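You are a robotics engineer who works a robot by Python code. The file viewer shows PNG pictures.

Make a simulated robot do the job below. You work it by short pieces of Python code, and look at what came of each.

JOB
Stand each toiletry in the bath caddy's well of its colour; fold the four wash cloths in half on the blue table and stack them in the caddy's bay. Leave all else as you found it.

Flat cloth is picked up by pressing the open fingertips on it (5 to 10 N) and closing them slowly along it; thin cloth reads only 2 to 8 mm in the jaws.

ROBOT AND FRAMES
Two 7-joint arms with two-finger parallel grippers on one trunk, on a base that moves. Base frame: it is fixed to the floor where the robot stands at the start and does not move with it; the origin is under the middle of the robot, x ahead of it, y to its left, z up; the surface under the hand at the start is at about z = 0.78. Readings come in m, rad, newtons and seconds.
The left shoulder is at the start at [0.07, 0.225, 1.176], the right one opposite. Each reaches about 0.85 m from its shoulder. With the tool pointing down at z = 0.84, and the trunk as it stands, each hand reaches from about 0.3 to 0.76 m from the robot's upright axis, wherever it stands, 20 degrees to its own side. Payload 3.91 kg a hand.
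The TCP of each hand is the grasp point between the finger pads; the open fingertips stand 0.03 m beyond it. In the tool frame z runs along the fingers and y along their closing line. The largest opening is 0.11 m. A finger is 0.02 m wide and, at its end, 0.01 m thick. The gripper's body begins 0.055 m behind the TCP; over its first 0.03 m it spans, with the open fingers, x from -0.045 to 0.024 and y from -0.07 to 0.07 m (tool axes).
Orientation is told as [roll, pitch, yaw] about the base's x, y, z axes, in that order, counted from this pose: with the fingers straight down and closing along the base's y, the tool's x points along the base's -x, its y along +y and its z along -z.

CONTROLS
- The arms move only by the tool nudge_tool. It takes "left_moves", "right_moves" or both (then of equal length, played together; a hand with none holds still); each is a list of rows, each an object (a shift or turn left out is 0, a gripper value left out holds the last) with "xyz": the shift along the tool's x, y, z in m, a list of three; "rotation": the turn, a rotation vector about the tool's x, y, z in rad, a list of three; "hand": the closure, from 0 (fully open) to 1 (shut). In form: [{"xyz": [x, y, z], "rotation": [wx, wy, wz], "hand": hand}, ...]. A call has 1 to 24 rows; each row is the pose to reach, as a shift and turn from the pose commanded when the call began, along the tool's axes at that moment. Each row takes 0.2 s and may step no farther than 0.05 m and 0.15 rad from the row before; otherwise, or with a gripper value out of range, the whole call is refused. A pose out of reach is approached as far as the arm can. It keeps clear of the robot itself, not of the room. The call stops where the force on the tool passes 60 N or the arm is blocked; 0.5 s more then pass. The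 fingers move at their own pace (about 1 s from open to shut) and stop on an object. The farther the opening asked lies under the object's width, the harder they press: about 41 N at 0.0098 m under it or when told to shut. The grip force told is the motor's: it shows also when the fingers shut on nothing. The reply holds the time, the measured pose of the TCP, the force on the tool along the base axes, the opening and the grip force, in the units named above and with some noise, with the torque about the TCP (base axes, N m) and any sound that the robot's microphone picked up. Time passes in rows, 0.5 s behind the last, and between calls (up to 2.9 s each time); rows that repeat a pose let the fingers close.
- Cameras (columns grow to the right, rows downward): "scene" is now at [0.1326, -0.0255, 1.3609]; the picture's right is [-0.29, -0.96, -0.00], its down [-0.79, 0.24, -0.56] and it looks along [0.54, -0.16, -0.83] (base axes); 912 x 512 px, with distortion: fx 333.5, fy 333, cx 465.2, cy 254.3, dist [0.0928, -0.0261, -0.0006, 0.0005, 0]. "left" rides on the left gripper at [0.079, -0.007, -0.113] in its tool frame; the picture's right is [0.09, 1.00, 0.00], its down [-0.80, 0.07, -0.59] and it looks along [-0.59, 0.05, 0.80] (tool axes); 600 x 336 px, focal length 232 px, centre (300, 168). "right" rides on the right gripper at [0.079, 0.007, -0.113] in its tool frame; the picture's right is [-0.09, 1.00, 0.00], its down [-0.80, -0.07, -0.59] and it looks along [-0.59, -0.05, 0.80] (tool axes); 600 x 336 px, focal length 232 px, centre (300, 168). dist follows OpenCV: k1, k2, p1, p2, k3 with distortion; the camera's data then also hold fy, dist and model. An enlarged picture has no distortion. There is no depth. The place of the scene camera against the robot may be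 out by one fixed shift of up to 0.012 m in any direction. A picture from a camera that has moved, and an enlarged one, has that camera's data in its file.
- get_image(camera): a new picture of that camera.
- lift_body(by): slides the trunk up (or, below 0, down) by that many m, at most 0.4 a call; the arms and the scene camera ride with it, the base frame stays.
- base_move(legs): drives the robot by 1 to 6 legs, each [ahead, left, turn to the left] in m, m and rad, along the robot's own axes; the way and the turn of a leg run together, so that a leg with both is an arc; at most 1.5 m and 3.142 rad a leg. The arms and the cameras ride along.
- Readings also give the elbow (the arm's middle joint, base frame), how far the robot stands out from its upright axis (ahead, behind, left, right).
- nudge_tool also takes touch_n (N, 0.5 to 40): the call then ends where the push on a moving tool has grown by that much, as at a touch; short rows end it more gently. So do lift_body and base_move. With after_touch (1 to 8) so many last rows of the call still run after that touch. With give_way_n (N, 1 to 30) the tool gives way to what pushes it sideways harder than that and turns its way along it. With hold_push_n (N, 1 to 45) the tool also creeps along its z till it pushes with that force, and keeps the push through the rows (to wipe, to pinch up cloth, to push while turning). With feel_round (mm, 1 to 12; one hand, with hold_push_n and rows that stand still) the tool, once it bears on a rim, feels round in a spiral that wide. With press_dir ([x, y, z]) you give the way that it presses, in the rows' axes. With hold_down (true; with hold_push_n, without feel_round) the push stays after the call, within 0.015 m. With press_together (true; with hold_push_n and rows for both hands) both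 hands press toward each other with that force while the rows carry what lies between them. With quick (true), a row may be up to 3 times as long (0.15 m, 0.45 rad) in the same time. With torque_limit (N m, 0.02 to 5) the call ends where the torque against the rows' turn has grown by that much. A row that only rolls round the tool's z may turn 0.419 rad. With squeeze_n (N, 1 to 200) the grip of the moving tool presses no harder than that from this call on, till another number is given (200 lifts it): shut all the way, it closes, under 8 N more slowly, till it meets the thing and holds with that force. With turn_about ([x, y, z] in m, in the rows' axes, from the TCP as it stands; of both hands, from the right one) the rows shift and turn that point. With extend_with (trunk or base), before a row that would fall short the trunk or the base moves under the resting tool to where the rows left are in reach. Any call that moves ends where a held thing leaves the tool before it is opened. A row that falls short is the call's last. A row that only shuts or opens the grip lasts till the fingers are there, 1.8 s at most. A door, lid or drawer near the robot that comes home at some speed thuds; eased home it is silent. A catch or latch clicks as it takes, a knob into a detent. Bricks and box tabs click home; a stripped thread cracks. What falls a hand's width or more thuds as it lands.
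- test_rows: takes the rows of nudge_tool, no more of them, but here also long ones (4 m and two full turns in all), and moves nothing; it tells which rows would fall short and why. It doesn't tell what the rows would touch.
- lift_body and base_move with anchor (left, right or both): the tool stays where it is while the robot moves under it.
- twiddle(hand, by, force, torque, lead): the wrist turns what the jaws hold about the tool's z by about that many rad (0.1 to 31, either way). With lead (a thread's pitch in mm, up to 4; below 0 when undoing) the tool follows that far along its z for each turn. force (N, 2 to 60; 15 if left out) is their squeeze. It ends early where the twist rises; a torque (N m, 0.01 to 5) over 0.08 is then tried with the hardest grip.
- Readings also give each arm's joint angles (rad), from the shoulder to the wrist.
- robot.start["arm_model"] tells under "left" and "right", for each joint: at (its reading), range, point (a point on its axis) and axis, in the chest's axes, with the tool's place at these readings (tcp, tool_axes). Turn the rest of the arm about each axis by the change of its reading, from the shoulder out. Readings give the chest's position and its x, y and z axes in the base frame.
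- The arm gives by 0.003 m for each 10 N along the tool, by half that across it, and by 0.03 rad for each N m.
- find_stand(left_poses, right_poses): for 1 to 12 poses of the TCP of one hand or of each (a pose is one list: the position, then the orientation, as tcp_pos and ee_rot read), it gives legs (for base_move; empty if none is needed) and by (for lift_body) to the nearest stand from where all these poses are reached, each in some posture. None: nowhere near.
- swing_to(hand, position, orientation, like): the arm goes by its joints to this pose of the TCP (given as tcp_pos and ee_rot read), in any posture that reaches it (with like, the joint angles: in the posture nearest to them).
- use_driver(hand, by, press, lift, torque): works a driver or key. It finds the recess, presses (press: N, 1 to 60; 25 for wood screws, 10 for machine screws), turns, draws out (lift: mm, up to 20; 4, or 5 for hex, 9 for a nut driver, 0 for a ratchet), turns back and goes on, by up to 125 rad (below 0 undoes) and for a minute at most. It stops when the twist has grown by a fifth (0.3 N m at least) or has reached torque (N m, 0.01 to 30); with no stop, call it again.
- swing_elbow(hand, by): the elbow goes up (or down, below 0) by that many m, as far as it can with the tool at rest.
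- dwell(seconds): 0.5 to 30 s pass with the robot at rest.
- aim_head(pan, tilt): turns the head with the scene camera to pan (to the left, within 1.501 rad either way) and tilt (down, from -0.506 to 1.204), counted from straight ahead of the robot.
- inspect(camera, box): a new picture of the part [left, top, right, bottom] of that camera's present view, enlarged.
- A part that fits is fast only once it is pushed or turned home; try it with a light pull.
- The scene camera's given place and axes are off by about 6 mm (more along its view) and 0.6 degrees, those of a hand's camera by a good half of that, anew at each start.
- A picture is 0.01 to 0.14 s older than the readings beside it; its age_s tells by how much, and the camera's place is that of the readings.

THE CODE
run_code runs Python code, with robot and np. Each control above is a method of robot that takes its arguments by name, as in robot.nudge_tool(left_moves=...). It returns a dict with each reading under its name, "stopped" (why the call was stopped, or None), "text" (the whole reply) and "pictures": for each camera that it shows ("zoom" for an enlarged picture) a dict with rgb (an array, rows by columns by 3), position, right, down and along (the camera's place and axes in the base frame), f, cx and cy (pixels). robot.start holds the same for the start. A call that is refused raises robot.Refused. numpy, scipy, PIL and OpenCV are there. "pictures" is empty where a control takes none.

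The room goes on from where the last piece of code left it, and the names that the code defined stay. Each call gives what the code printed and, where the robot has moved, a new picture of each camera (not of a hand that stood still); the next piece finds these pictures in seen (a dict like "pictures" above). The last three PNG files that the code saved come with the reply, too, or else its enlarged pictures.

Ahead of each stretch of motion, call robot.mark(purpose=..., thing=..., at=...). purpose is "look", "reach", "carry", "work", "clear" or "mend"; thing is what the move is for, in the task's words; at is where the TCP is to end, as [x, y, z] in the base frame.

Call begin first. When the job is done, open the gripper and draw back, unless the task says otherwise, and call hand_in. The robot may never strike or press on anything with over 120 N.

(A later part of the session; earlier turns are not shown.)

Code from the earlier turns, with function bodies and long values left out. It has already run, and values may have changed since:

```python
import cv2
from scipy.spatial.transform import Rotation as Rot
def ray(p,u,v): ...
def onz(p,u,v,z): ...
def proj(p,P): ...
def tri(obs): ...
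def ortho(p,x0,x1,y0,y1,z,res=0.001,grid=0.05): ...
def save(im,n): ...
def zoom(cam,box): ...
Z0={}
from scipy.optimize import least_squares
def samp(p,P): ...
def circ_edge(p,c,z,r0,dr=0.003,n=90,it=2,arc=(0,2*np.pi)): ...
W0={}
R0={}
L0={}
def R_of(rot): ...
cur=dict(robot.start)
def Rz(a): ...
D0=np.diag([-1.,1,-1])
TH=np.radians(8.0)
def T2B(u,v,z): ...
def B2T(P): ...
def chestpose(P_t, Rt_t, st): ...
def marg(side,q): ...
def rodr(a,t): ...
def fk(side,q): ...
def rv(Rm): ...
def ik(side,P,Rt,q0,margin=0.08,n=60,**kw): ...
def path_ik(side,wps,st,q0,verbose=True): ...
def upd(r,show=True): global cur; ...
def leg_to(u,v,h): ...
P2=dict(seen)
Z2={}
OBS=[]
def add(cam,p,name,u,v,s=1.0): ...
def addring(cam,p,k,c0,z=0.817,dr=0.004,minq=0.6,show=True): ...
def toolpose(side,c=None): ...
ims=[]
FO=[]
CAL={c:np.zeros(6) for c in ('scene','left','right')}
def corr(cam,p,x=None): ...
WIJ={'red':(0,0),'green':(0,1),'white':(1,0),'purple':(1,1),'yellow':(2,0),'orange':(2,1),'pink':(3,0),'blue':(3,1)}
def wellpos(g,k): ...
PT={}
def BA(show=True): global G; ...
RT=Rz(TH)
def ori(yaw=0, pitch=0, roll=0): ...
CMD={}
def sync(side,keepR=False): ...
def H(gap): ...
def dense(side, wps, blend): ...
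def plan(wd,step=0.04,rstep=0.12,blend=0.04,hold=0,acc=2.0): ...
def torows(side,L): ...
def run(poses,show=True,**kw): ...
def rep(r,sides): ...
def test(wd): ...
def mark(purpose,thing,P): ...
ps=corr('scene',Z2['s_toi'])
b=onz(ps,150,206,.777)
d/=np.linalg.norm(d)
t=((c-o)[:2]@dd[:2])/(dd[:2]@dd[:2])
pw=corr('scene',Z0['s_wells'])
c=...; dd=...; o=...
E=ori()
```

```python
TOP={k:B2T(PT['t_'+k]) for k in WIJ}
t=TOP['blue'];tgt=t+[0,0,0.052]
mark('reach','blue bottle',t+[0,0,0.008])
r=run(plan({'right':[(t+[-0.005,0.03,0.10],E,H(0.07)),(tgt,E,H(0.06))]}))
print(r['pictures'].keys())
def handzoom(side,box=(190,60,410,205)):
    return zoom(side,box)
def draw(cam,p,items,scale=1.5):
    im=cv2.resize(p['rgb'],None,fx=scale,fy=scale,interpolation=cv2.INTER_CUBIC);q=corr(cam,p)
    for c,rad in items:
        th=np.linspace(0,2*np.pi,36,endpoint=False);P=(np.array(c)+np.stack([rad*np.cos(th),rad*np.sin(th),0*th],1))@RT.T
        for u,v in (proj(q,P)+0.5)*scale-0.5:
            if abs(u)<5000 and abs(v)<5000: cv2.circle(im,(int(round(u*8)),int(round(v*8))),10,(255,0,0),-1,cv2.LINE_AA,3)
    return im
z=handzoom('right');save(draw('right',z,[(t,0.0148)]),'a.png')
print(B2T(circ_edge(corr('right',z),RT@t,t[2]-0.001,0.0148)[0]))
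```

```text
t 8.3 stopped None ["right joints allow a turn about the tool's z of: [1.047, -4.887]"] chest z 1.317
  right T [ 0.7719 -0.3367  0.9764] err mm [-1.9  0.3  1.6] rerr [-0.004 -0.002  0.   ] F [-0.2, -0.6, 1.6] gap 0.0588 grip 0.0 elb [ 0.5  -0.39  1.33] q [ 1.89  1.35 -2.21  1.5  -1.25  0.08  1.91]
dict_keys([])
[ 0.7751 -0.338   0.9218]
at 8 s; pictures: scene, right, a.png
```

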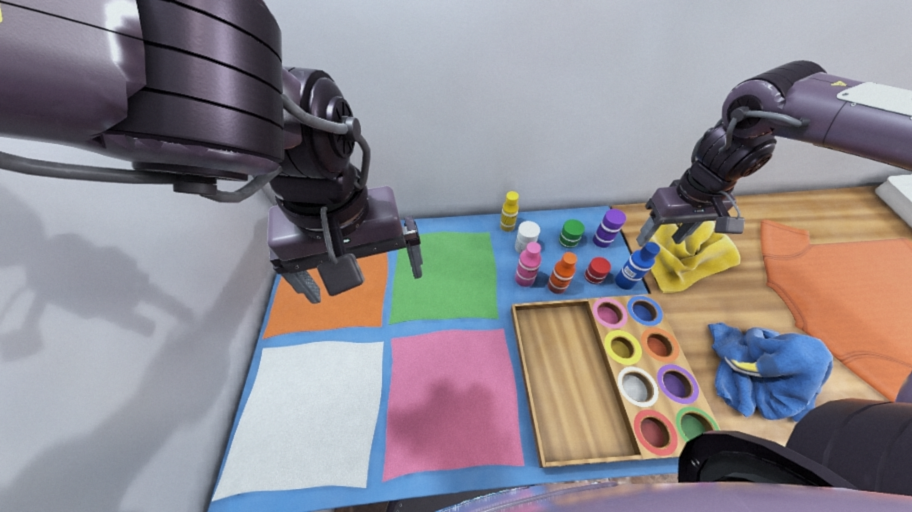

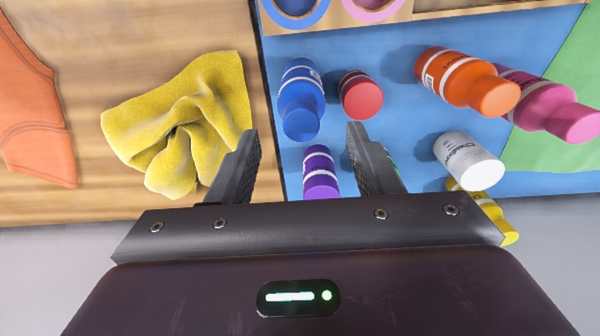

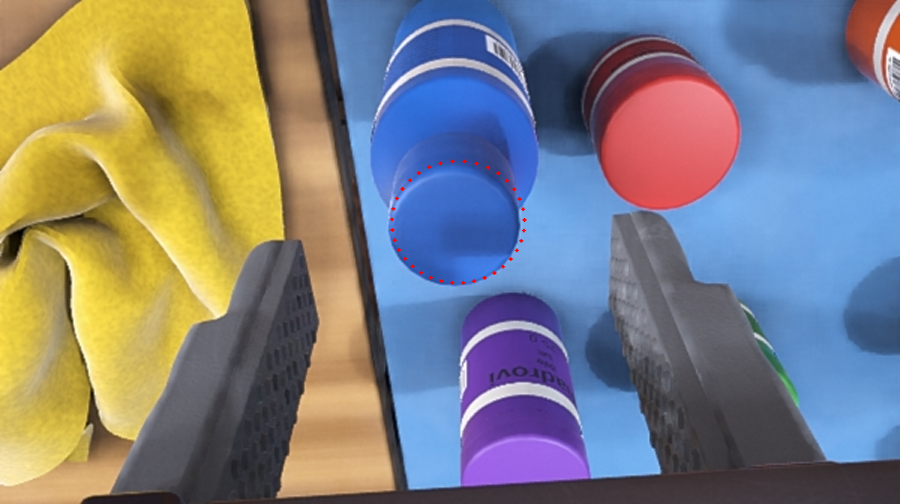

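```python
CR={'blue':.0148,'pink':.0148,'orange':.0147,'yellow':.0135,'red':.0223,'green':.0223,'white':.0226,'purple':.0228}
WELL=lambda k:B2T(wellpos(G,k))
ZT=0.777
def grip(side,P,Rm=None,gap=None,sq=15):
    sync(side)
    r=run(plan({side:[(P,Rm,None if gap is None else H(gap))]},step=0.02,acc=1.5),show=False)
    if r['stopped']: rep(r,[side]);raise RuntimeError('stopped')
    c=CMD[side];r=run({side:[(c[0],c[1],1.0)]*2},squeeze_n=sq)
    return r
TOP['blue']=np.array([0.7748,-0.3377,0.9228]);t=TOP['blue']
grip('right',t+[0,0,0.008],E,0.05)
assert 0.024<cur['right_finger_gap']<0.033
w=WELL('blue');gz=CMD['right'][0][2]-ZT
mark('carry','blue bottle',[w[0],w[1],0.789+gz])
r=run(plan({'right':[(t+[0,0,0.008+0.06],),([w[0],w[1],0.812+0.022+gz],),([w[0],w[1],0.812+0.012+gz],)]},step=0.03,blend=0.02))
z=zoom('right',(150,0,450,170));save(draw('right',z,[(WELL(k),0.0352) for k in WIJ]),'a.png')
z2=zoom('scene',(570,220,730,360));save(draw('scene',z2,[(WELL(k),0.0352) for k in WIJ],1),'b.png')
```

```text
t 12.3 stopped None ["right joints allow a turn about the tool's z of: [1.047, -4.887]"] chest z 1.3151
  right T [ 0.775  -0.3379  0.9306] err mm [ 0.2 -0.2 -0.2] rerr [0.002 0.004 0.001] F [-1.2, 0.2, 3.0] gap 0.0289 grip 11.8 elb [ 0.52 -0.38  1.32] q [ 1.71  1.3  -2.16  1.43 -1.13  0.1   1.9 ]
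t 14.2 stopped None ["right joints allow a turn about the tool's z of: [1.047, -4.887]"] chest z 1.315
  right T [ 0.6865 -0.3367  0.9776] err mm [ 0.2 -0.2 -0.2] rerr [0.002 0.004 0.001] F [-0.6, 0.0, 0.8] gap 0.0289 grip 12.6 elb [ 0.42 -0.42  1.3 ] q [ 1.82  1.66 -2.04  1.81 -1.37 -0.07  1.91]
at 14 s; pictures: scene, right, a.png, b.png
```

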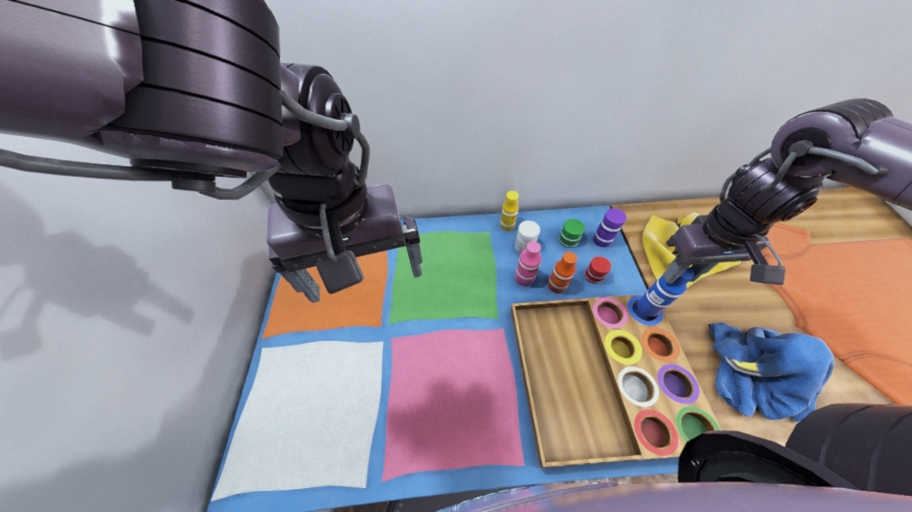

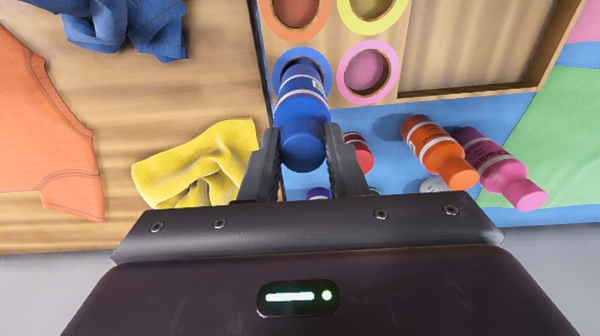

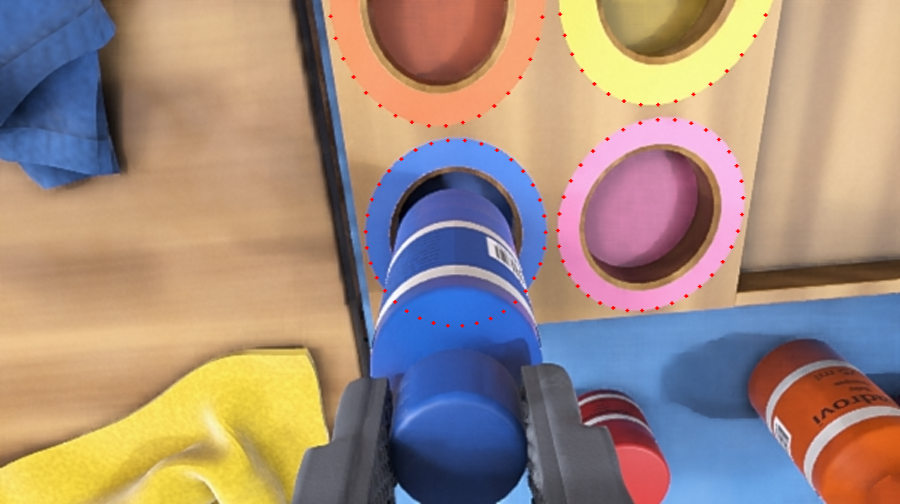

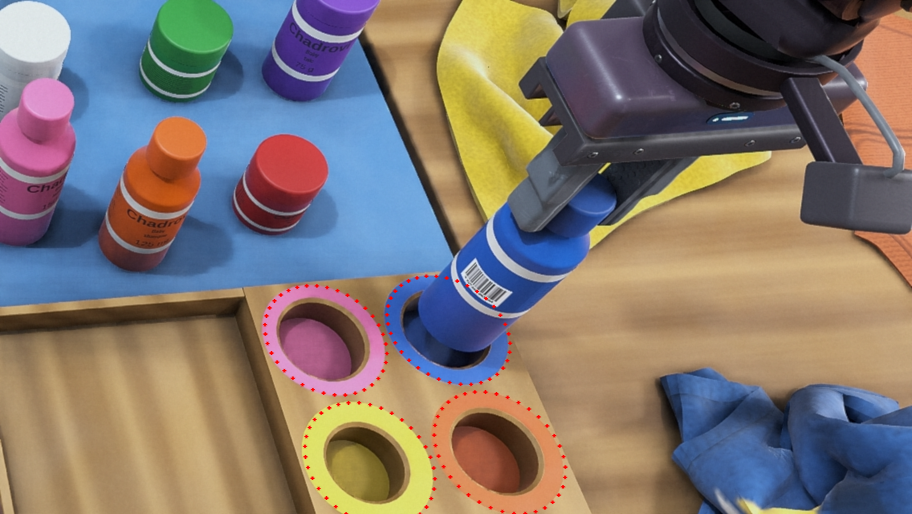

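```python
def lower(side,P,touch=6):
    r=run(plan({side:[(P,)]},step=0.005,acc=0.5),touch_n=touch)
    return r
a=draw('right',z,[([w[0],w[1],0.826],0.019)]);b=draw('scene',z2,[([w[0],w[1],0.826],0.019)],1)
save(np.hstack([a[50:400,280:640],b[130:480,280:640]]),'a.png')
r=lower('right',[w[0],w[1],0.783+gz])
print('bottom z',cur['right_tcp_pos'][2]-gz)
```

```text
t 16.8 stopped stopped in row 9 (right hand): the force on the tool changed by as much as was asked; the commanded pose now lies on the row's line, as far along as the tool got ["right joints allow a turn about the tool's z of: [1.047, -4.887]", "stopped in row 9 (right hand): the force on the tool changed by as much as was asked; the commanded pose now lies on the row's line, as far along as the tool got"] chest z 1.315
  right T [ 0.6859 -0.3367  0.9407] err mm [-0.4 -0.2  3.9] rerr [0.003 0.005 0.001] F [-1.5, 0.6, 2.3] gap 0.0289 grip 12.4 elb [ 0.43 -0.42  1.31] q [ 1.74  1.62 -2.09  1.77 -1.23 -0.07  1.91]
bottom z 0.7869
at 17 s; pictures: scene, right, a.png
```

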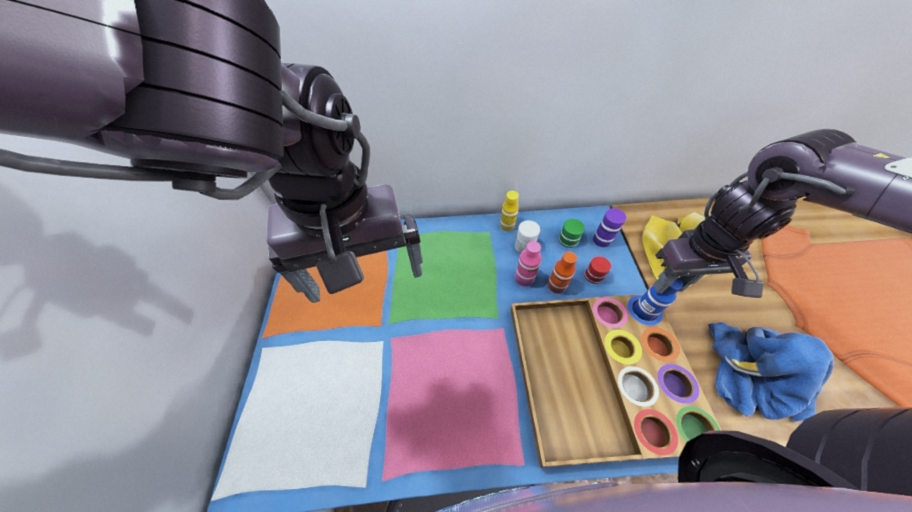

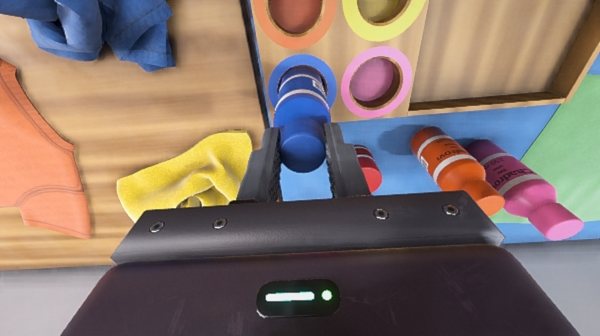

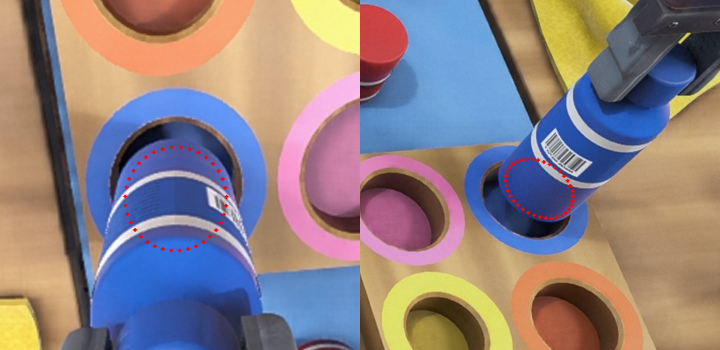

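```python
def release(side,gap,thing):
    sync(side,True);c=CMD[side]
    mark('clear',thing,c[0]+[0,0,0.045])
    r=run({side:[(c[0],c[1],H(gap))]},show=False);return r
def closeon(side,sq=15):
    c=CMD[side];return run({side:[(c[0],c[1],1.0)]*2},squeeze_n=sq)
def chk(r):
    if r['stopped']: rep(r,['right']);raise RuntimeError('stopped')
def look(k,bottom=None,rad=0.019):
    z=zoom('right',(170,0,430,170));it=[(WELL(j),0.0352) for j in WIJ]
    if bottom is not None: it.append((bottom,rad))
    a=draw('right',z,it)
    u,v=proj(corr('scene',P2['scene']),RT@(WELL(k)+[0,0,0.02]))[0]
    z2=zoom('scene',(u-80,v-45,u+80,v+45));b=draw('scene',z2,it,1)
    save(np.hstack([a[:504,150:750],b[:504,156:756]]),'a.png')
release('right',0.052,'blue bottle')
t=TOP['orange'];p=CMD['right'][0]
mark('reach','orange bottle',t+[0,0,0.008])
r=run(plan({'right':[(p+[0,0,0.055],),(t+[0,0,0.075],),(t+[0,0,0.04],)]},blend=0.02));chk(r)
z=handzoom('right');o=circ_edge(corr('right',z),RT@t,t[2]-0.001,CR['orange']);print(B2T(o[0])-t,o[1:])
if o[3]>0.6 and np.linalg.norm((B2T(o[0])-t)[:2])<0.004:
    t[:2]=B2T(o[0])[:2]
    r=run(plan({'right':[(t+[0,0,0.008],)]},step=0.02,acc=1.5),show=False);chk(r)
    closeon('right');assert 0.024<cur['right_finger_gap']<0.033
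    w=WELL('orange');gz=CMD['right'][0][2]-ZT
    mark('carry','orange bottle',[w[0],w[1],0.787+gz])
    zc_=0.835+gz
    r=run(plan({'right':[([t[0],t[1],zc_],),([0.625,-0.235,zc_],),([w[0],w[1],zc_],),([w[0],w[1],0.824+gz],)]},step=0.035,blend=0.035))
    look('orange',[w[0],w[1],0.825])
```

```text
t 19.8 stopped None ["right joints allow a turn about the tool's z of: [0.698, -5.411]"] chest z 1.316
  right T [ 0.7758 -0.1747  0.9434] err mm [0.2 0.2 0.8] rerr [ 0.002 -0.002  0.001] F [-1.4, -1.5, 2.1] gap 0.0518 grip 0.1 elb [ 0.57 -0.34  1.32] q [ 1.64  1.09 -2.01  1.67 -1.18 -0.01  2.34]
[ 0.0006 -0.0002 -0.001 ] (np.float64(0.014731653350567687), 0.00012674378064111112, 0.7888888888888889)
t 23.9 stopped None ["right joints allow a turn about the tool's z of: [0.698, -5.411]"] chest z 1.316
  right T [ 0.7767 -0.1753  0.9107] err mm [ 0.5 -0.2  0.1] rerr [ 0.007 -0.004  0.001] F [-0.5, -0.7, 1.0] gap 0.0285 grip 12.1 elb [ 0.57 -0.34  1.3 ] q [ 1.56  1.06 -2.02  1.61 -1.1  -0.03  2.32]
t 26.5 stopped None ["right joints allow a turn about the tool's z of: [1.047, -4.887]"] chest z 1.3155
  right T [ 0.6113 -0.3367  0.9576] err mm [ 0.2  0.2 -0. ] rerr [0.002 0.003 0.001] F [-0.1, 1.4, 0.8] gap 0.0285 grip 12.3 elb [ 0.35 -0.42  1.3 ] q [ 1.61  1.88 -1.93  2.02 -1.29 -0.15  1.89]
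at 26 s; pictures: scene, right, a.png
```

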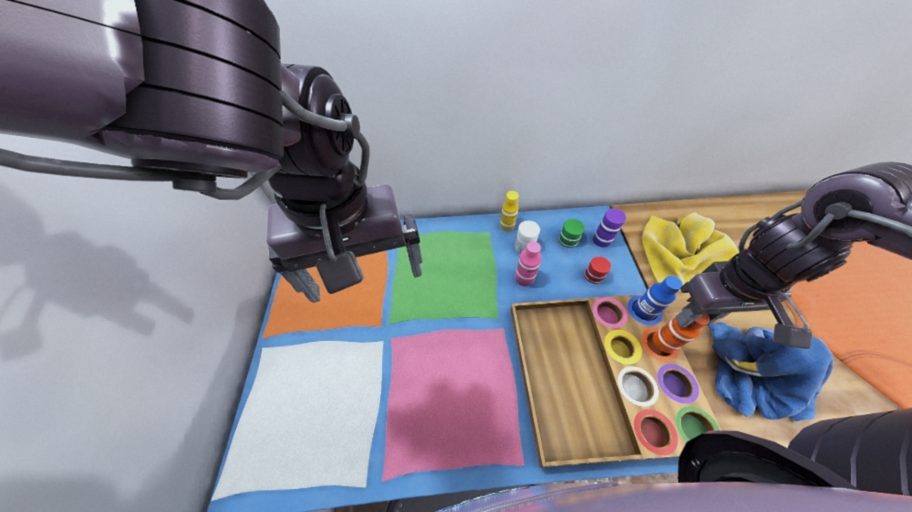

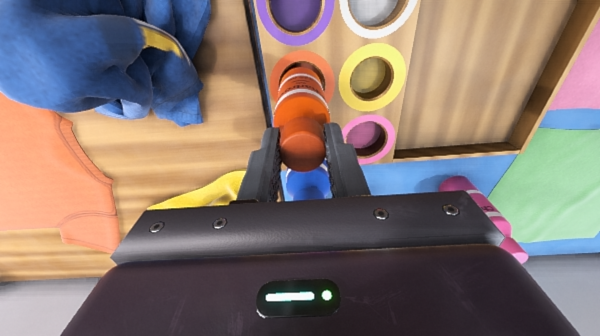

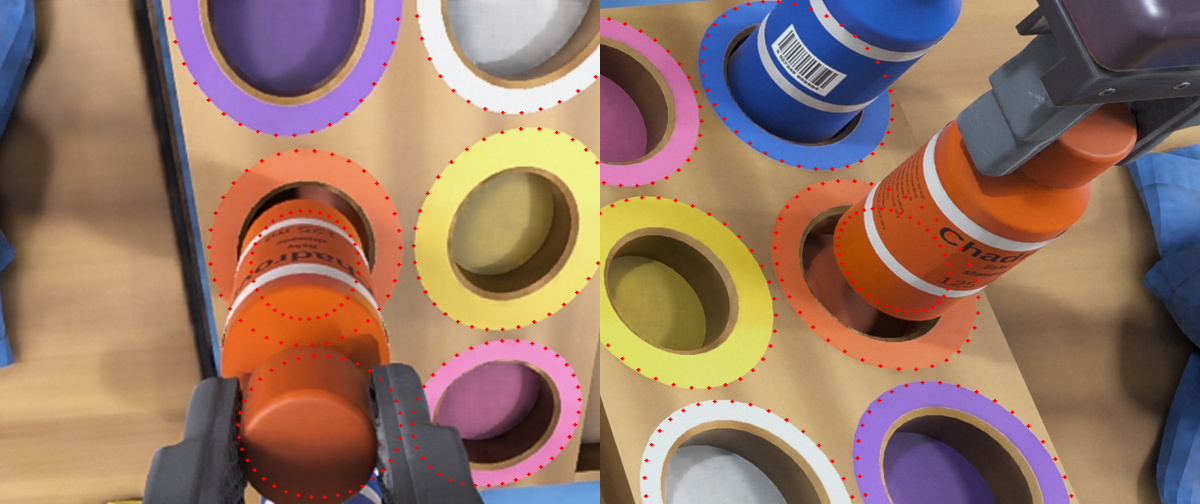

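```python
z=zoom('right',(255,40,350,110));a=draw('right',z,[([w[0],w[1],0.824],0.019),(w,0.023)])
u,v=proj(corr('scene',P2['scene']),RT@(w+[0,0,0.01]))[0]
z2=zoom('scene',(u-50,v-28,u+50,v+28));b=draw('scene',z2,[([w[0],w[1],0.824],0.019),(w,0.023)],1)
save(a,'a.png');save(b,'b.png')
```

```text
at 26 s; pictures: a.png, b.png
```

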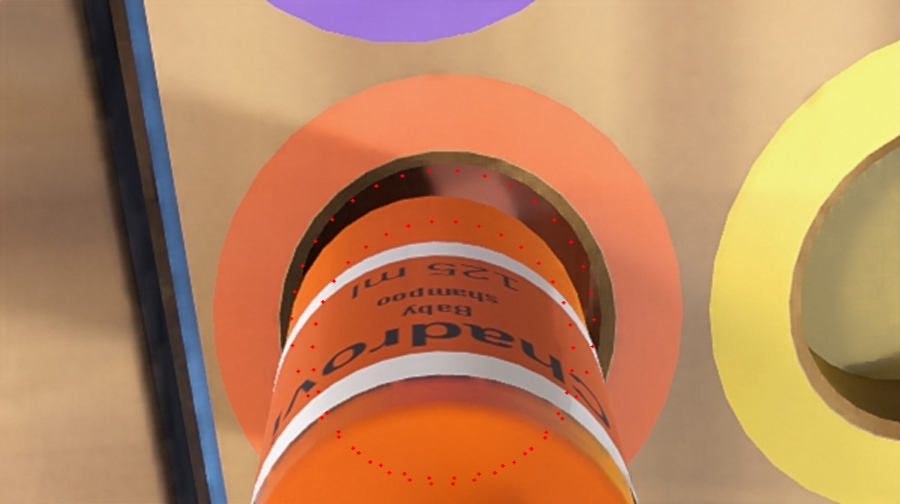

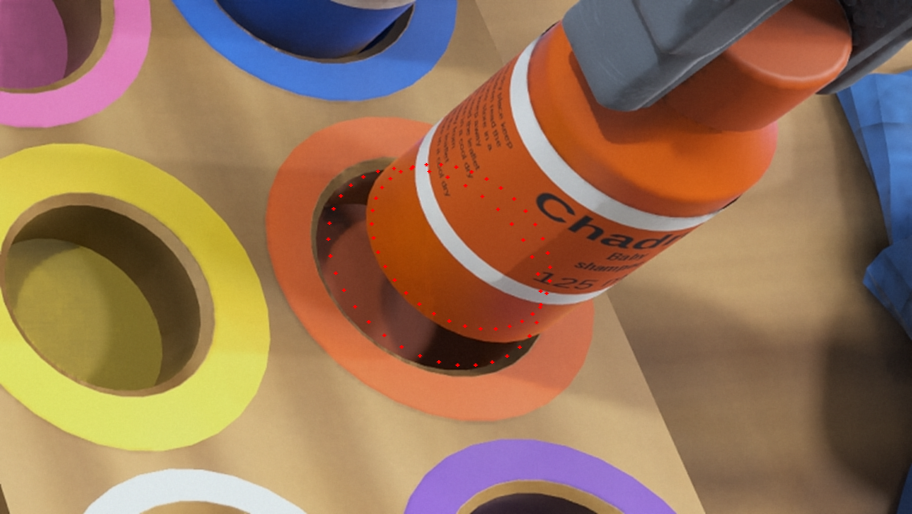

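```python
def fitfoot(obs,c0,r0):
    def f(x):
        res=[]
        for q,pts in obs:
            for u,v in pts:
                P=B2T(onz(q,u,v,x[2]));res.append((np.linalg.norm(P[:2]-x[:2])-x[3])/0.0003)
        return np.r_[res,(x[2]-c0[2])/0.002,(x[3]-r0)/0.002]
    return least_squares(f,np.r_[c0,r0],x_scale=0.001).x
x=fitfoot([(corr('right',z),[(u/1.5-1/6,v/1.5-1/6) for u,v in [(440,196),(380,207),(330,243),(500,207),(550,245)]]),(corr('scene',z2),[(367,215),(378,262),(410,305),(460,335),(510,341)])],[w[0],w[1],0.825],0.02)
print(x,x[:2]-w[:2])
d=np.clip(w[:2]-x[:2],-0.003,0.003)
r=run(plan({'right':[([w[0]+d[0],w[1]+d[1],0.816+gz],),([w[0]+d[0],w[1]+d[1],0.783+gz],)]},step=0.005,acc=0.5),touch_n=6)
print('bottom z',cur['right_tcp_pos'][2]-gz)
```

```text
[ 0.6099 -0.3372  0.8259  0.0216] [-0.0012 -0.0004]
t 28.9 stopped stopped in row 9 (right hand): the force on the tool changed by as much as was asked; the commanded pose now lies on the row's line, as far along as the tool got ["right joints allow a turn about the tool's z of: [1.047, -4.887]", "stopped in row 9 (right hand): the force on the tool changed by as much as was asked; the commanded pose now lies on the row's line, as far along as the tool got"] chest z 1.3154
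  right T [ 0.6134 -0.3356  0.9206] err mm [1.  0.8 4. ] rerr [0.002 0.003 0.001] F [-0.8, -1.4, 1.2] gap 0.0289 grip 12.5 elb [ 0.37 -0.42  1.31] q [ 1.56  1.82 -2.02  1.96 -1.14 -0.17  1.88]
bottom z 0.7869840185272458
at 29 s; pictures: scene, right
```

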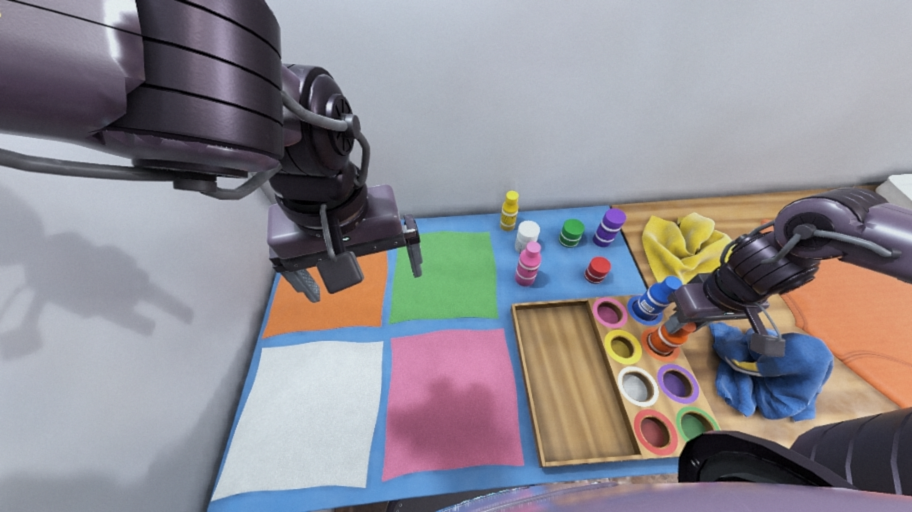

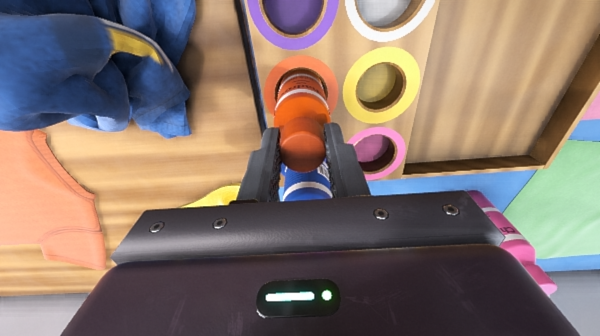

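```python
def refine(k,side='right'):
    t=TOP[k];z=handzoom(side);o=circ_edge(corr(side,z),RT@t,t[2]-0.001,CR[k],it=3);d=B2T(o[0])-t;print(k,'cap off',d,o[1:])
    save(draw(side,z,[(t,CR[k])]),'b.png')
    assert o[3]>0.55 and np.linalg.norm(d[:2])<0.004
    t[:2]+=d[:2];return t
release('right',0.055,'orange bottle')
t=TOP['red'];p=CMD['right'][0]
mark('reach','red jar',t+[0,0,0.010])
r=run(plan({'right':[(p+[0,0,0.058],),([0.70,-0.255,0.98],None,H(0.066)),([t[0],t[1]+0.004,0.94],),(t+[0,0,0.042],)]},blend=0.03));chk(r)
t=refine('red')
r=run(plan({'right':[(t+[0,0,0.010],)]},step=0.02,acc=1.5),show=False);chk(r)
closeon('right');assert 0.038<cur['right_finger_gap']<0.048
w=WELL('red');gz=CMD['right'][0][2]-ZT
mark('carry','red jar',[w[0],w[1],0.787+gz])
zc_=0.838+gz
r=run(plan({'right':[([t[0],t[1]+0.005,zc_],),([0.72,-0.235,zc_],),([0.58,-0.235,zc_],),([w[0],w[1],zc_-0.003],),([w[0],w[1],0.823+gz],)]},step=0.04,blend=0.035))
look('red',[w[0],w[1],0.824],0.021)
```

```text
t 32.3 stopped None ["right joints allow a turn about the tool's z of: [1.047, -5.236]"] chest z 1.3168
  right T [ 0.7939 -0.2706  0.8747] err mm [-0.6 -1.  -0.1] rerr [0.005 0.002 0.001] F [-1.2, -1.3, 2.4] gap 0.0648 grip 0.1 elb [ 0.56 -0.35  1.28] q [ 1.4   1.13 -1.94  1.35 -1.04  0.04  2.02]
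red cap off [ 0.0015 -0.0001 -0.001 ] (np.float64(0.022084846081697543), 0.00018007943078679652, 0.8333333333333334)
t 35.8 stopped None ["right joints allow a turn about the tool's z of: [1.047, -5.236]"] chest z 1.3168
  right T [ 0.7955 -0.2699  0.8433] err mm [-0.5 -0.3  0.5] rerr [ 0.002 -0.    -0.004] F [0.0, -1.0, 1.8] gap 0.0437 grip 11.9 elb [ 0.56 -0.34  1.27] q [ 1.32  1.07 -1.93  1.28 -0.97  0.04  2.02]
t 38.9 stopped None ["right joints allow a turn about the tool's z of: [1.222, -4.887]"] chest z 1.3156
  right T [ 0.4603 -0.2622  0.8892] err mm [-0.2  0.   0.4] rerr [ 0.002 -0.    -0.004] F [-1.0, -2.2, 1.6] gap 0.0437 grip 12.2 elb [ 0.3  -0.42  1.34] q [ 1.25  2.06 -2.21  2.36 -0.74 -0.47  1.81]
at 39 s; pictures: scene, right, b.png, a.png
```

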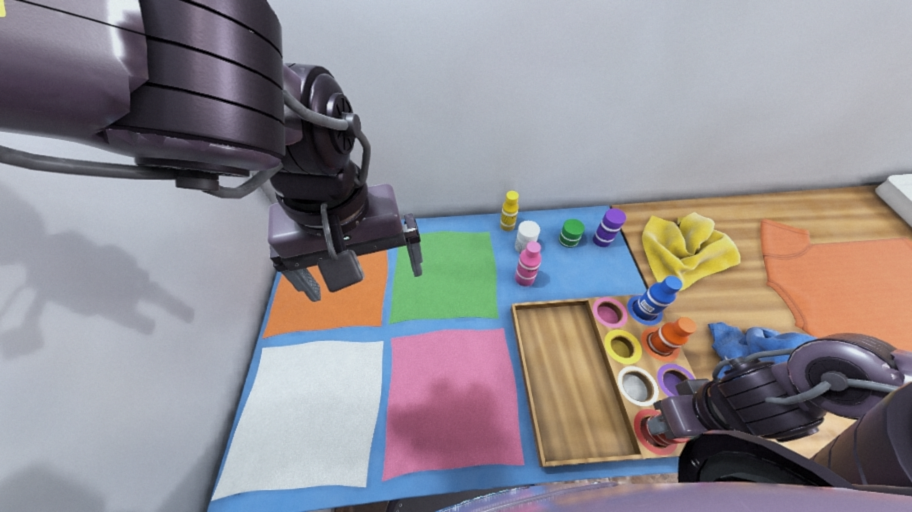

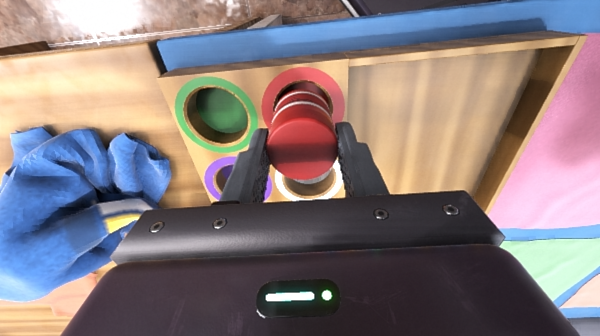

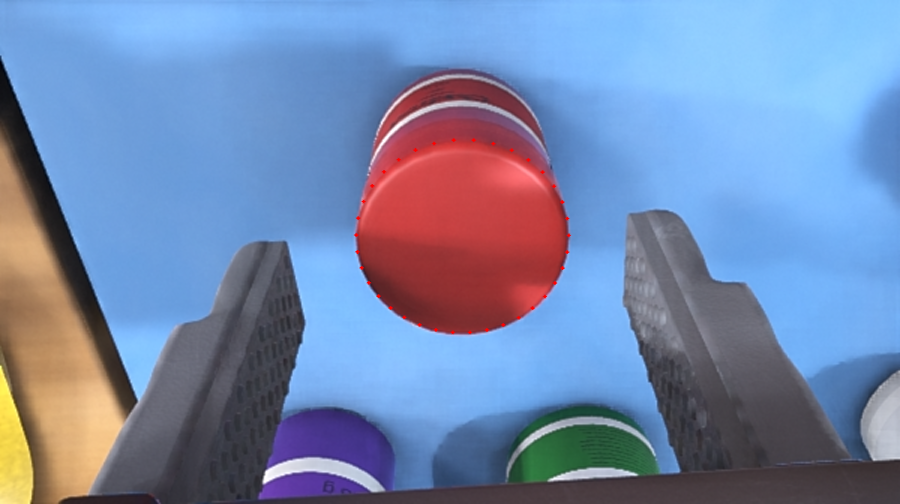

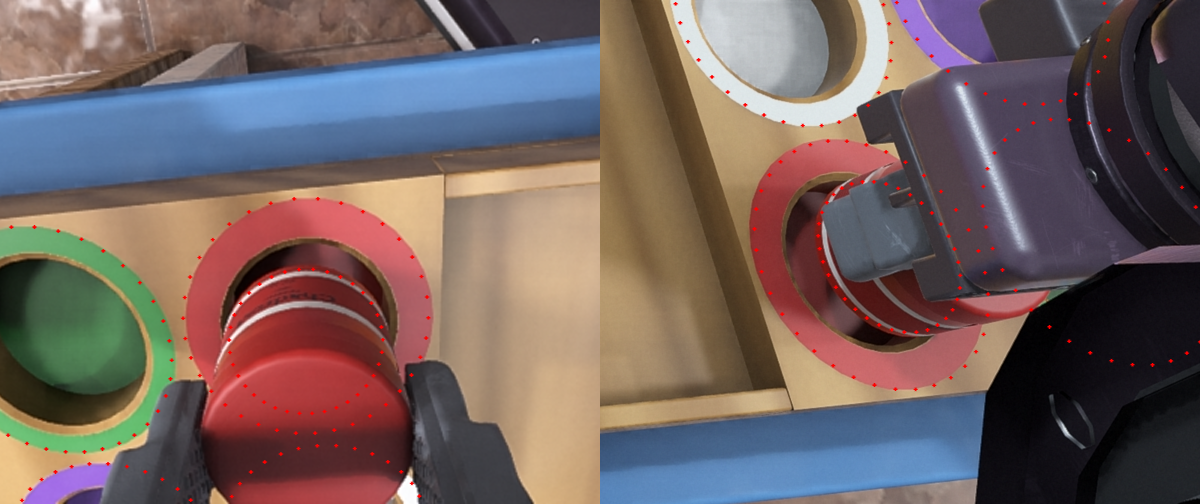

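```python
def seat(d=(0,0)):
    r=run(plan({'right':[([w[0]+d[0],w[1]+d[1],0.816+gz],),([w[0]+d[0],w[1]+d[1],0.783+gz],)]},step=0.005,acc=0.5),touch_n=6,show=False)
    b=cur['right_tcp_pos'][2]-gz;print('bottom z',round(b,4),'F',cur['right_ft_force'],bool(r['stopped']))
    assert b<0.790
seat()
release('right',0.06,'red jar')
t=TOP['green'];t[0]+=0.001;p=CMD['right'][0]
mark('reach','green jar',t+[0,0,0.010])
r=run(plan({'right':[(p+[0,0,0.05],),([0.57,-0.225,0.91],),([0.80,-0.225,0.915],),([t[0],t[1],0.915],),(t+[0,0,0.042],)]},blend=0.03));chk(r)
t=refine('green')
r=run(plan({'right':[(t+[0,0,0.010],)]},step=0.02,acc=1.5),show=False);chk(r)
closeon('right');assert 0.038<cur['right_finger_gap']<0.048
w=WELL('green');gz=CMD['right'][0][2]-ZT
mark('carry','green jar',[w[0],w[1],0.787+gz])
zc_=0.84+gz
r=run(plan({'right':[([t[0]-0.005,t[1],zc_-0.02],),([0.76,-0.232,zc_],),([0.57,-0.235,zc_+0.02],),([w[0]+0.02,w[1],zc_+0.02],),([w[0],w[1],zc_],),([w[0],w[1],0.823+gz],)]},step=0.04,blend=0.035))
look('green',[w[0],w[1],0.824],0.022)
```

```text
bottom z 0.7872 F [-0.8, 0.3, 1.2] True
t 46.8 stopped None ["right joints allow a turn about the tool's z of: [1.571, -5.236]"] chest z 1.3155
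  right T [ 0.9084 -0.2375  0.8783] err mm [ 0.5 -0.6 -0.7] rerr [ 0.002  0.002 -0.004] F [0.3, -0.6, 1.5] gap 0.0599 grip 0.1 elb [ 0.63 -0.24  1.24] q [ 1.3   0.64 -1.74  0.57 -1.2   0.16  1.75]
green cap off [ 0.0007 -0.0006 -0.001 ] (np.float64(0.02500228926888461), 0.000209499696431633, 0.8666666666666667)
t 49.7 stopped None ["right joints allow a turn about the tool's z of: [1.396, -5.236]"] chest z 1.3151
  right T [ 0.9098 -0.2379  0.8465] err mm [ 1.3 -0.4 -0.5] rerr [ 0.007  0.002 -0.004] F [-0.4, -0.5, 2.1] gap 0.0503 grip 12.7 elb [ 0.64 -0.21  1.22] q [ 1.25  0.52 -1.89  0.39 -1.11  0.32  1.76]
Traceback (most recent call last):
  File "code23", line 13, in <module>
    closeon('right');assert 0.038<cur['right_finger_gap']<0.048
                            ^^^^^^^^^^^^^^^^^^^^^^^^^^^^^^^^^^^
AssertionError
at 50 s; pictures: scene, right, b.png
```

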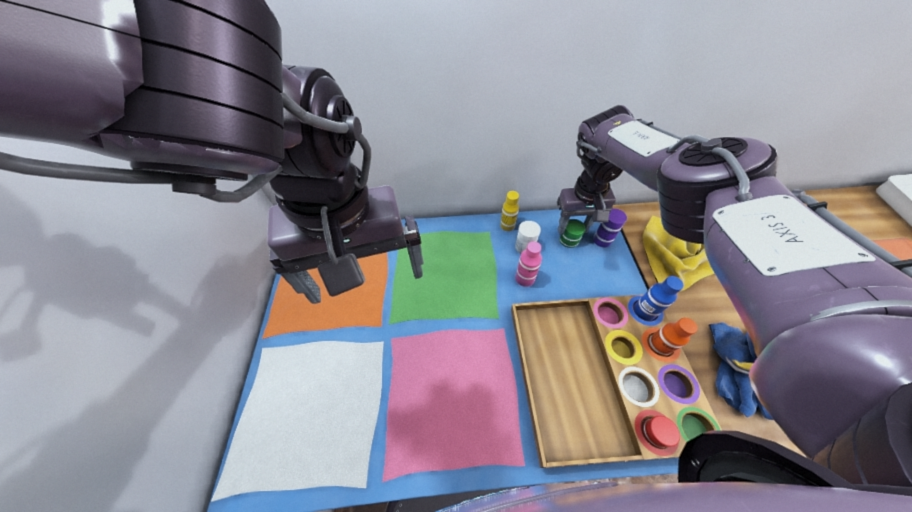

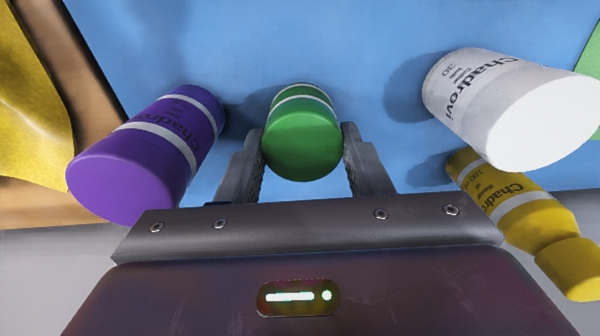

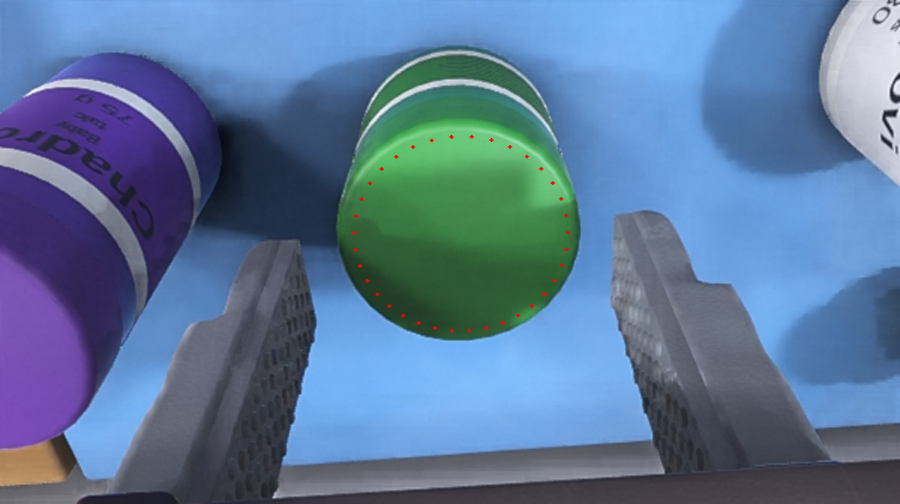

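```python
w=WELL('green');gz=CMD['right'][0][2]-ZT
mark('carry','green jar',[w[0],w[1],0.787+gz])
zc_=0.84+gz
r=run(plan({'right':[([t[0]-0.005,t[1]+0.003,zc_-0.02],),([0.76,-0.228,zc_],),([0.56,-0.232,zc_+0.02],),([w[0]+0.02,w[1],zc_+0.02],),([w[0],w[1],zc_],),([w[0],w[1],0.823+gz],)]},step=0.04,blend=0.035))
look('green',[w[0],w[1],0.824],0.024)
```

```text
t 53.9 stopped None ["right joints allow a turn about the tool's z of: [1.396, -4.887]"] chest z 1.316
  right T [ 0.4614 -0.3383  0.892 ] err mm [ 0.6 -0.9 -1. ] rerr [ 0.002  0.002 -0.006] F [-0.9, 0.2, 1.6] gap 0.0503 grip 12.3 elb [ 0.29 -0.41  1.38] q [ 1.08  2.13 -2.04  2.22 -0.67 -0.26  1.66]
at 54 s; pictures: scene, right, a.png
```

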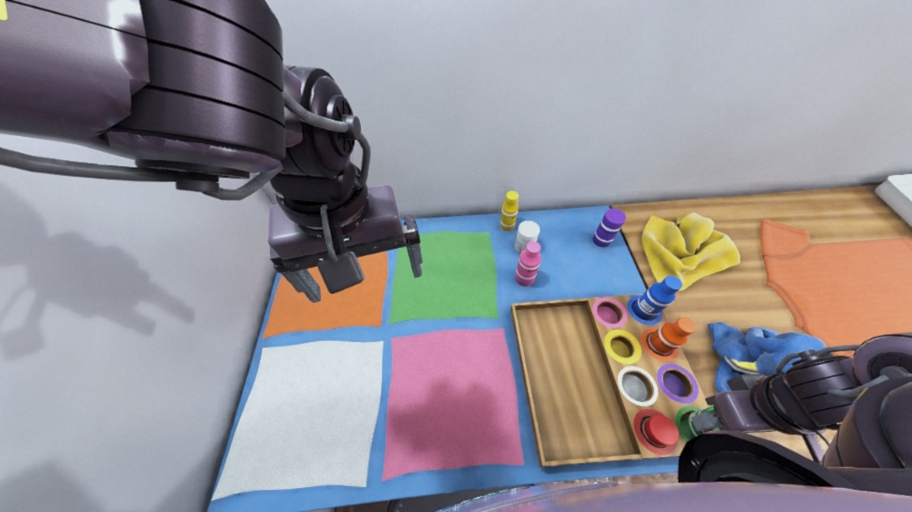

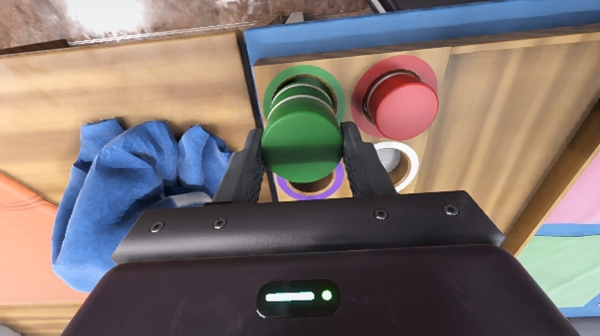

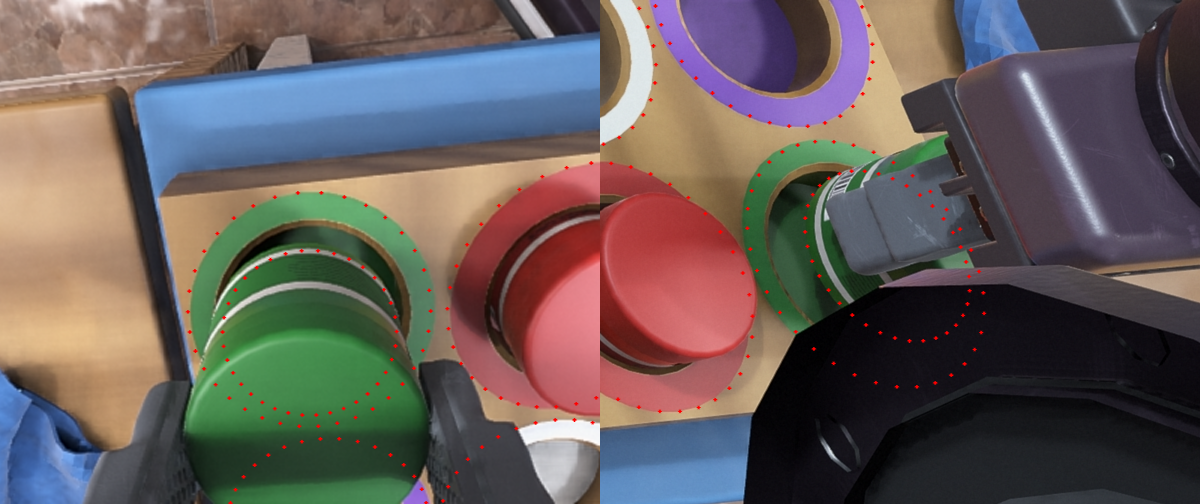

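```python
seat((0.001,0.001))
release('right',0.063,'green jar')
t=TOP['purple'];t[0]+=0.001;p=CMD['right'][0]
mark('reach','purple talc',t+[0,0,0.005])
r=run(plan({'right':[(p+[0,0,0.055],),([0.54,-0.24,0.925],),([0.76,-0.235,0.94],),([t[0],t[1],0.945],),(t+[0,0,0.042],)]},blend=0.035));chk(r)
t=refine('purple')
r=run(plan({'right':[(t+[0,0,0.005],)]},step=0.02,acc=1.5),show=False);chk(r)
closeon('right');assert 0.038<cur['right_finger_gap']<0.053
w=WELL('purple');gz=CMD['right'][0][2]-ZT
mark('carry','purple talc',[w[0],w[1],0.787+gz])
zc_=0.835+gz
r=run(plan({'right':[([t[0]-0.005,t[1]+0.003,zc_-0.02],),([0.77,-0.232,zc_],),([0.545,-0.235,zc_],),([w[0],w[1],zc_],),([w[0],w[1],0.823+gz],)]},step=0.04,blend=0.035))
look('purple',[w[0],w[1],0.824],0.022)
```

```text
bottom z 0.7865 F [-1.6, -1.8, -0.4] True
t 61.1 stopped None ["right joints allow a turn about the tool's z of: [1.745, -5.061]"] chest z 1.3136
  right T [ 0.8996 -0.3238  0.9203] err mm [ 1.  -1.9  0.1] rerr [0.007 0.    0.   ] F [0.8, -0.6, 2.2] gap 0.0633 grip 0.0 elb [ 0.62 -0.27  1.26] q [ 1.36  0.77 -1.72  0.51 -1.28  0.19  1.55]
purple cap off [ 0.0009 -0.0008 -0.001 ] (np.float64(0.02321904711203149), 0.00014205800594150123, 0.8)
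t 64.8 stopped None ["right joints allow a turn about the tool's z of: [1.396, -5.061]"] chest z 1.3135
  right T [ 0.9021 -0.3238  0.8826] err mm [ 2.6 -1.2 -0.6] rerr [ 0.003 -0.002 -0.002] F [-1.1, -1.5, 0.5] gap 0.0459 grip 12.1 elb [ 0.63 -0.24  1.24] q [ 1.3   0.64 -1.9   0.32 -1.18  0.38  1.57]
t 68.1 stopped None ["right joints allow a turn about the tool's z of: [1.222, -4.887]"] chest z 1.3145
  right T [ 0.5357 -0.3373  0.9294] err mm [-0.3 -0.2  0.2] rerr [ 0.003 -0.002  0.   ] F [-2.0, -0.4, 1.4] gap 0.0459 grip 12.0 elb [ 0.32 -0.42  1.36] q [ 1.11  2.04 -1.77  2.18 -0.94 -0.16  1.84]
at 68 s; pictures: scene, right, b.png, a.png
```

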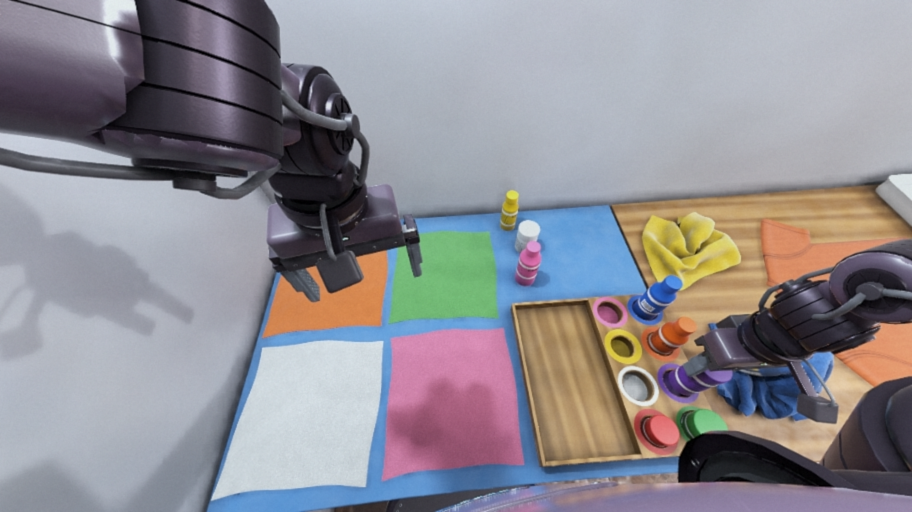

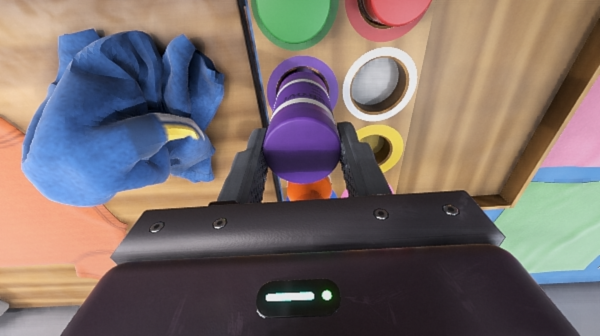

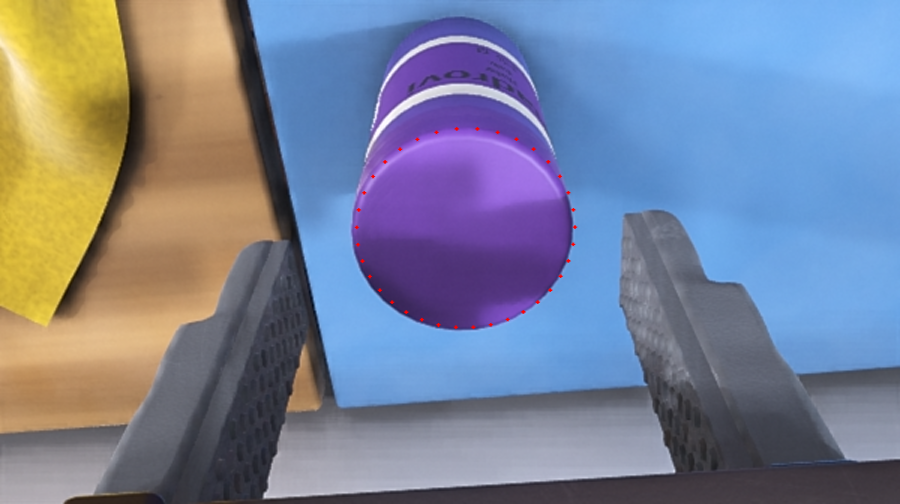

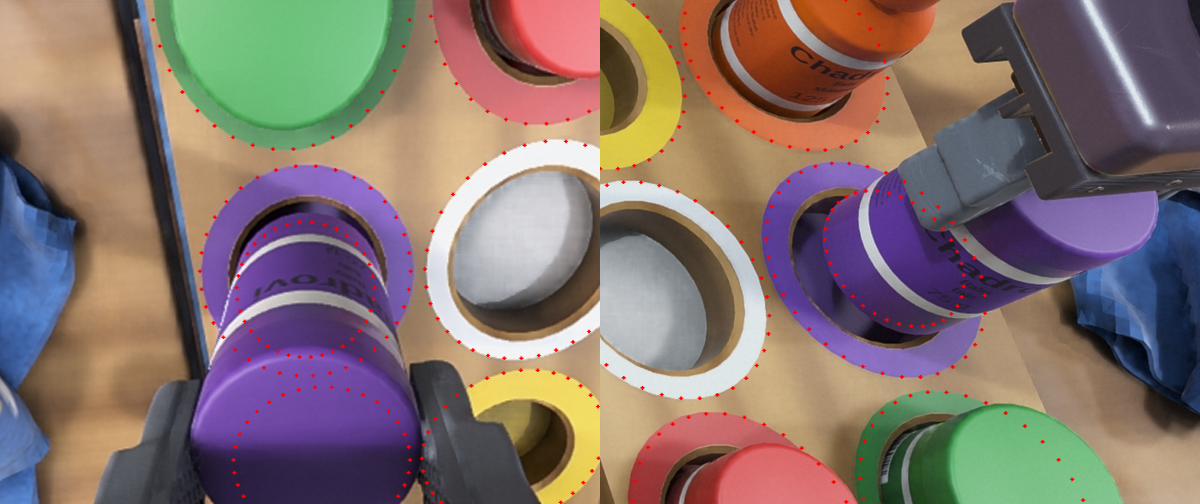

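```python
seat((0.0025,0.0005))
release('right',0.062,'purple talc')
t=TOP['white'];t[0]+=0.001;p=CMD['right'][0];CR['white']=0.025
mark('reach','white jar',t+[0,0,0.008])
r=run(plan({'right':[(p+[0,0,0.05],),([0.60,-0.22,0.95],None,H(0.068)),([0.85,-0.19,0.945],),([t[0],t[1]-0.005,0.935],),(t+[0,0,0.042],)]},blend=0.035));chk(r)
t=refine('white')
e=B2T(cur['right_tcp_pos'])-CMD['right'][0];e[2]=0
r=run(plan({'right':[(t+[0,0,0.008]-e,)]},step=0.02,acc=1.5),show=False);chk(r)
closeon('right');assert 0.04<cur['right_finger_gap']<0.055
w=WELL('white');gz=cur['right_tcp_pos'][2]-ZT
# look at the yellow bottle from here
zy=zoom('right',(330,80,600,300));save(zy['rgb'],'c.png')
mark('carry','white jar',[w[0],w[1],0.787+gz])
zc_=0.835+gz
r=run(plan({'right':[([t[0],t[1]-0.008,zc_-0.02],),([0.86,-0.205,zc_],),([0.63,-0.215,zc_],ori(0.5)),([w[0],w[1],zc_],ori(0.7)),([w[0],w[1],0.823+gz],)]},step=0.04,blend=0.035))
look('white',[w[0],w[1],0.824],0.024)
```

```text
bottom z 0.7864 F [-1.1, -0.1, 0.4] True
t 75.6 stopped None ["right joints allow a turn about the tool's z of: [1.047, -5.411]"] chest z 1.3153
  right T [ 0.8951 -0.1193  0.9   ] err mm [-0.4 -0.5  1.1] rerr [ 0.005 -0.    -0.002] F [0.3, 0.6, 1.6] gap 0.0681 grip 0.1 elb [ 0.64 -0.23  1.25] q [ 1.32  0.61 -1.64  0.88 -1.27 -0.02  2.04]
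white cap off [-0.0001 -0.0005 -0.001 ] (np.float64(0.0255464292620209), 0.00010310478839971153, 0.9222222222222223)
t 79.1 stopped None ["right joints allow a turn about the tool's z of: [1.222, -5.411]"] chest z 1.3153
  right T [ 0.8955 -0.1193  0.8659] err mm [-0.2 -0.4  1. ] rerr [0.002 0.003 0.   ] F [-0.8, 1.1, 0.8] gap 0.05 grip 12.2 elb [ 0.64 -0.21  1.23] q [ 1.26  0.55 -1.66  0.77 -1.21 -0.01  2.  ]
t 82.4 stopped None ["right joints allow a turn about the tool's z of: [1.571, -4.363]"] chest z 1.3142
  right T [ 0.5343 -0.2619  0.912 ] err mm [-1.3  0.   0.1] rerr [ 0.002  0.002 -0.001] F [-0.2, -0.4, 1.5] gap 0.05 grip 11.6 elb [ 0.36 -0.42  1.34] q [ 1.14  1.87 -1.84  2.3  -0.94 -0.33  1.36]
at 82 s; pictures: scene, right, b.png, c.png, a.png
```

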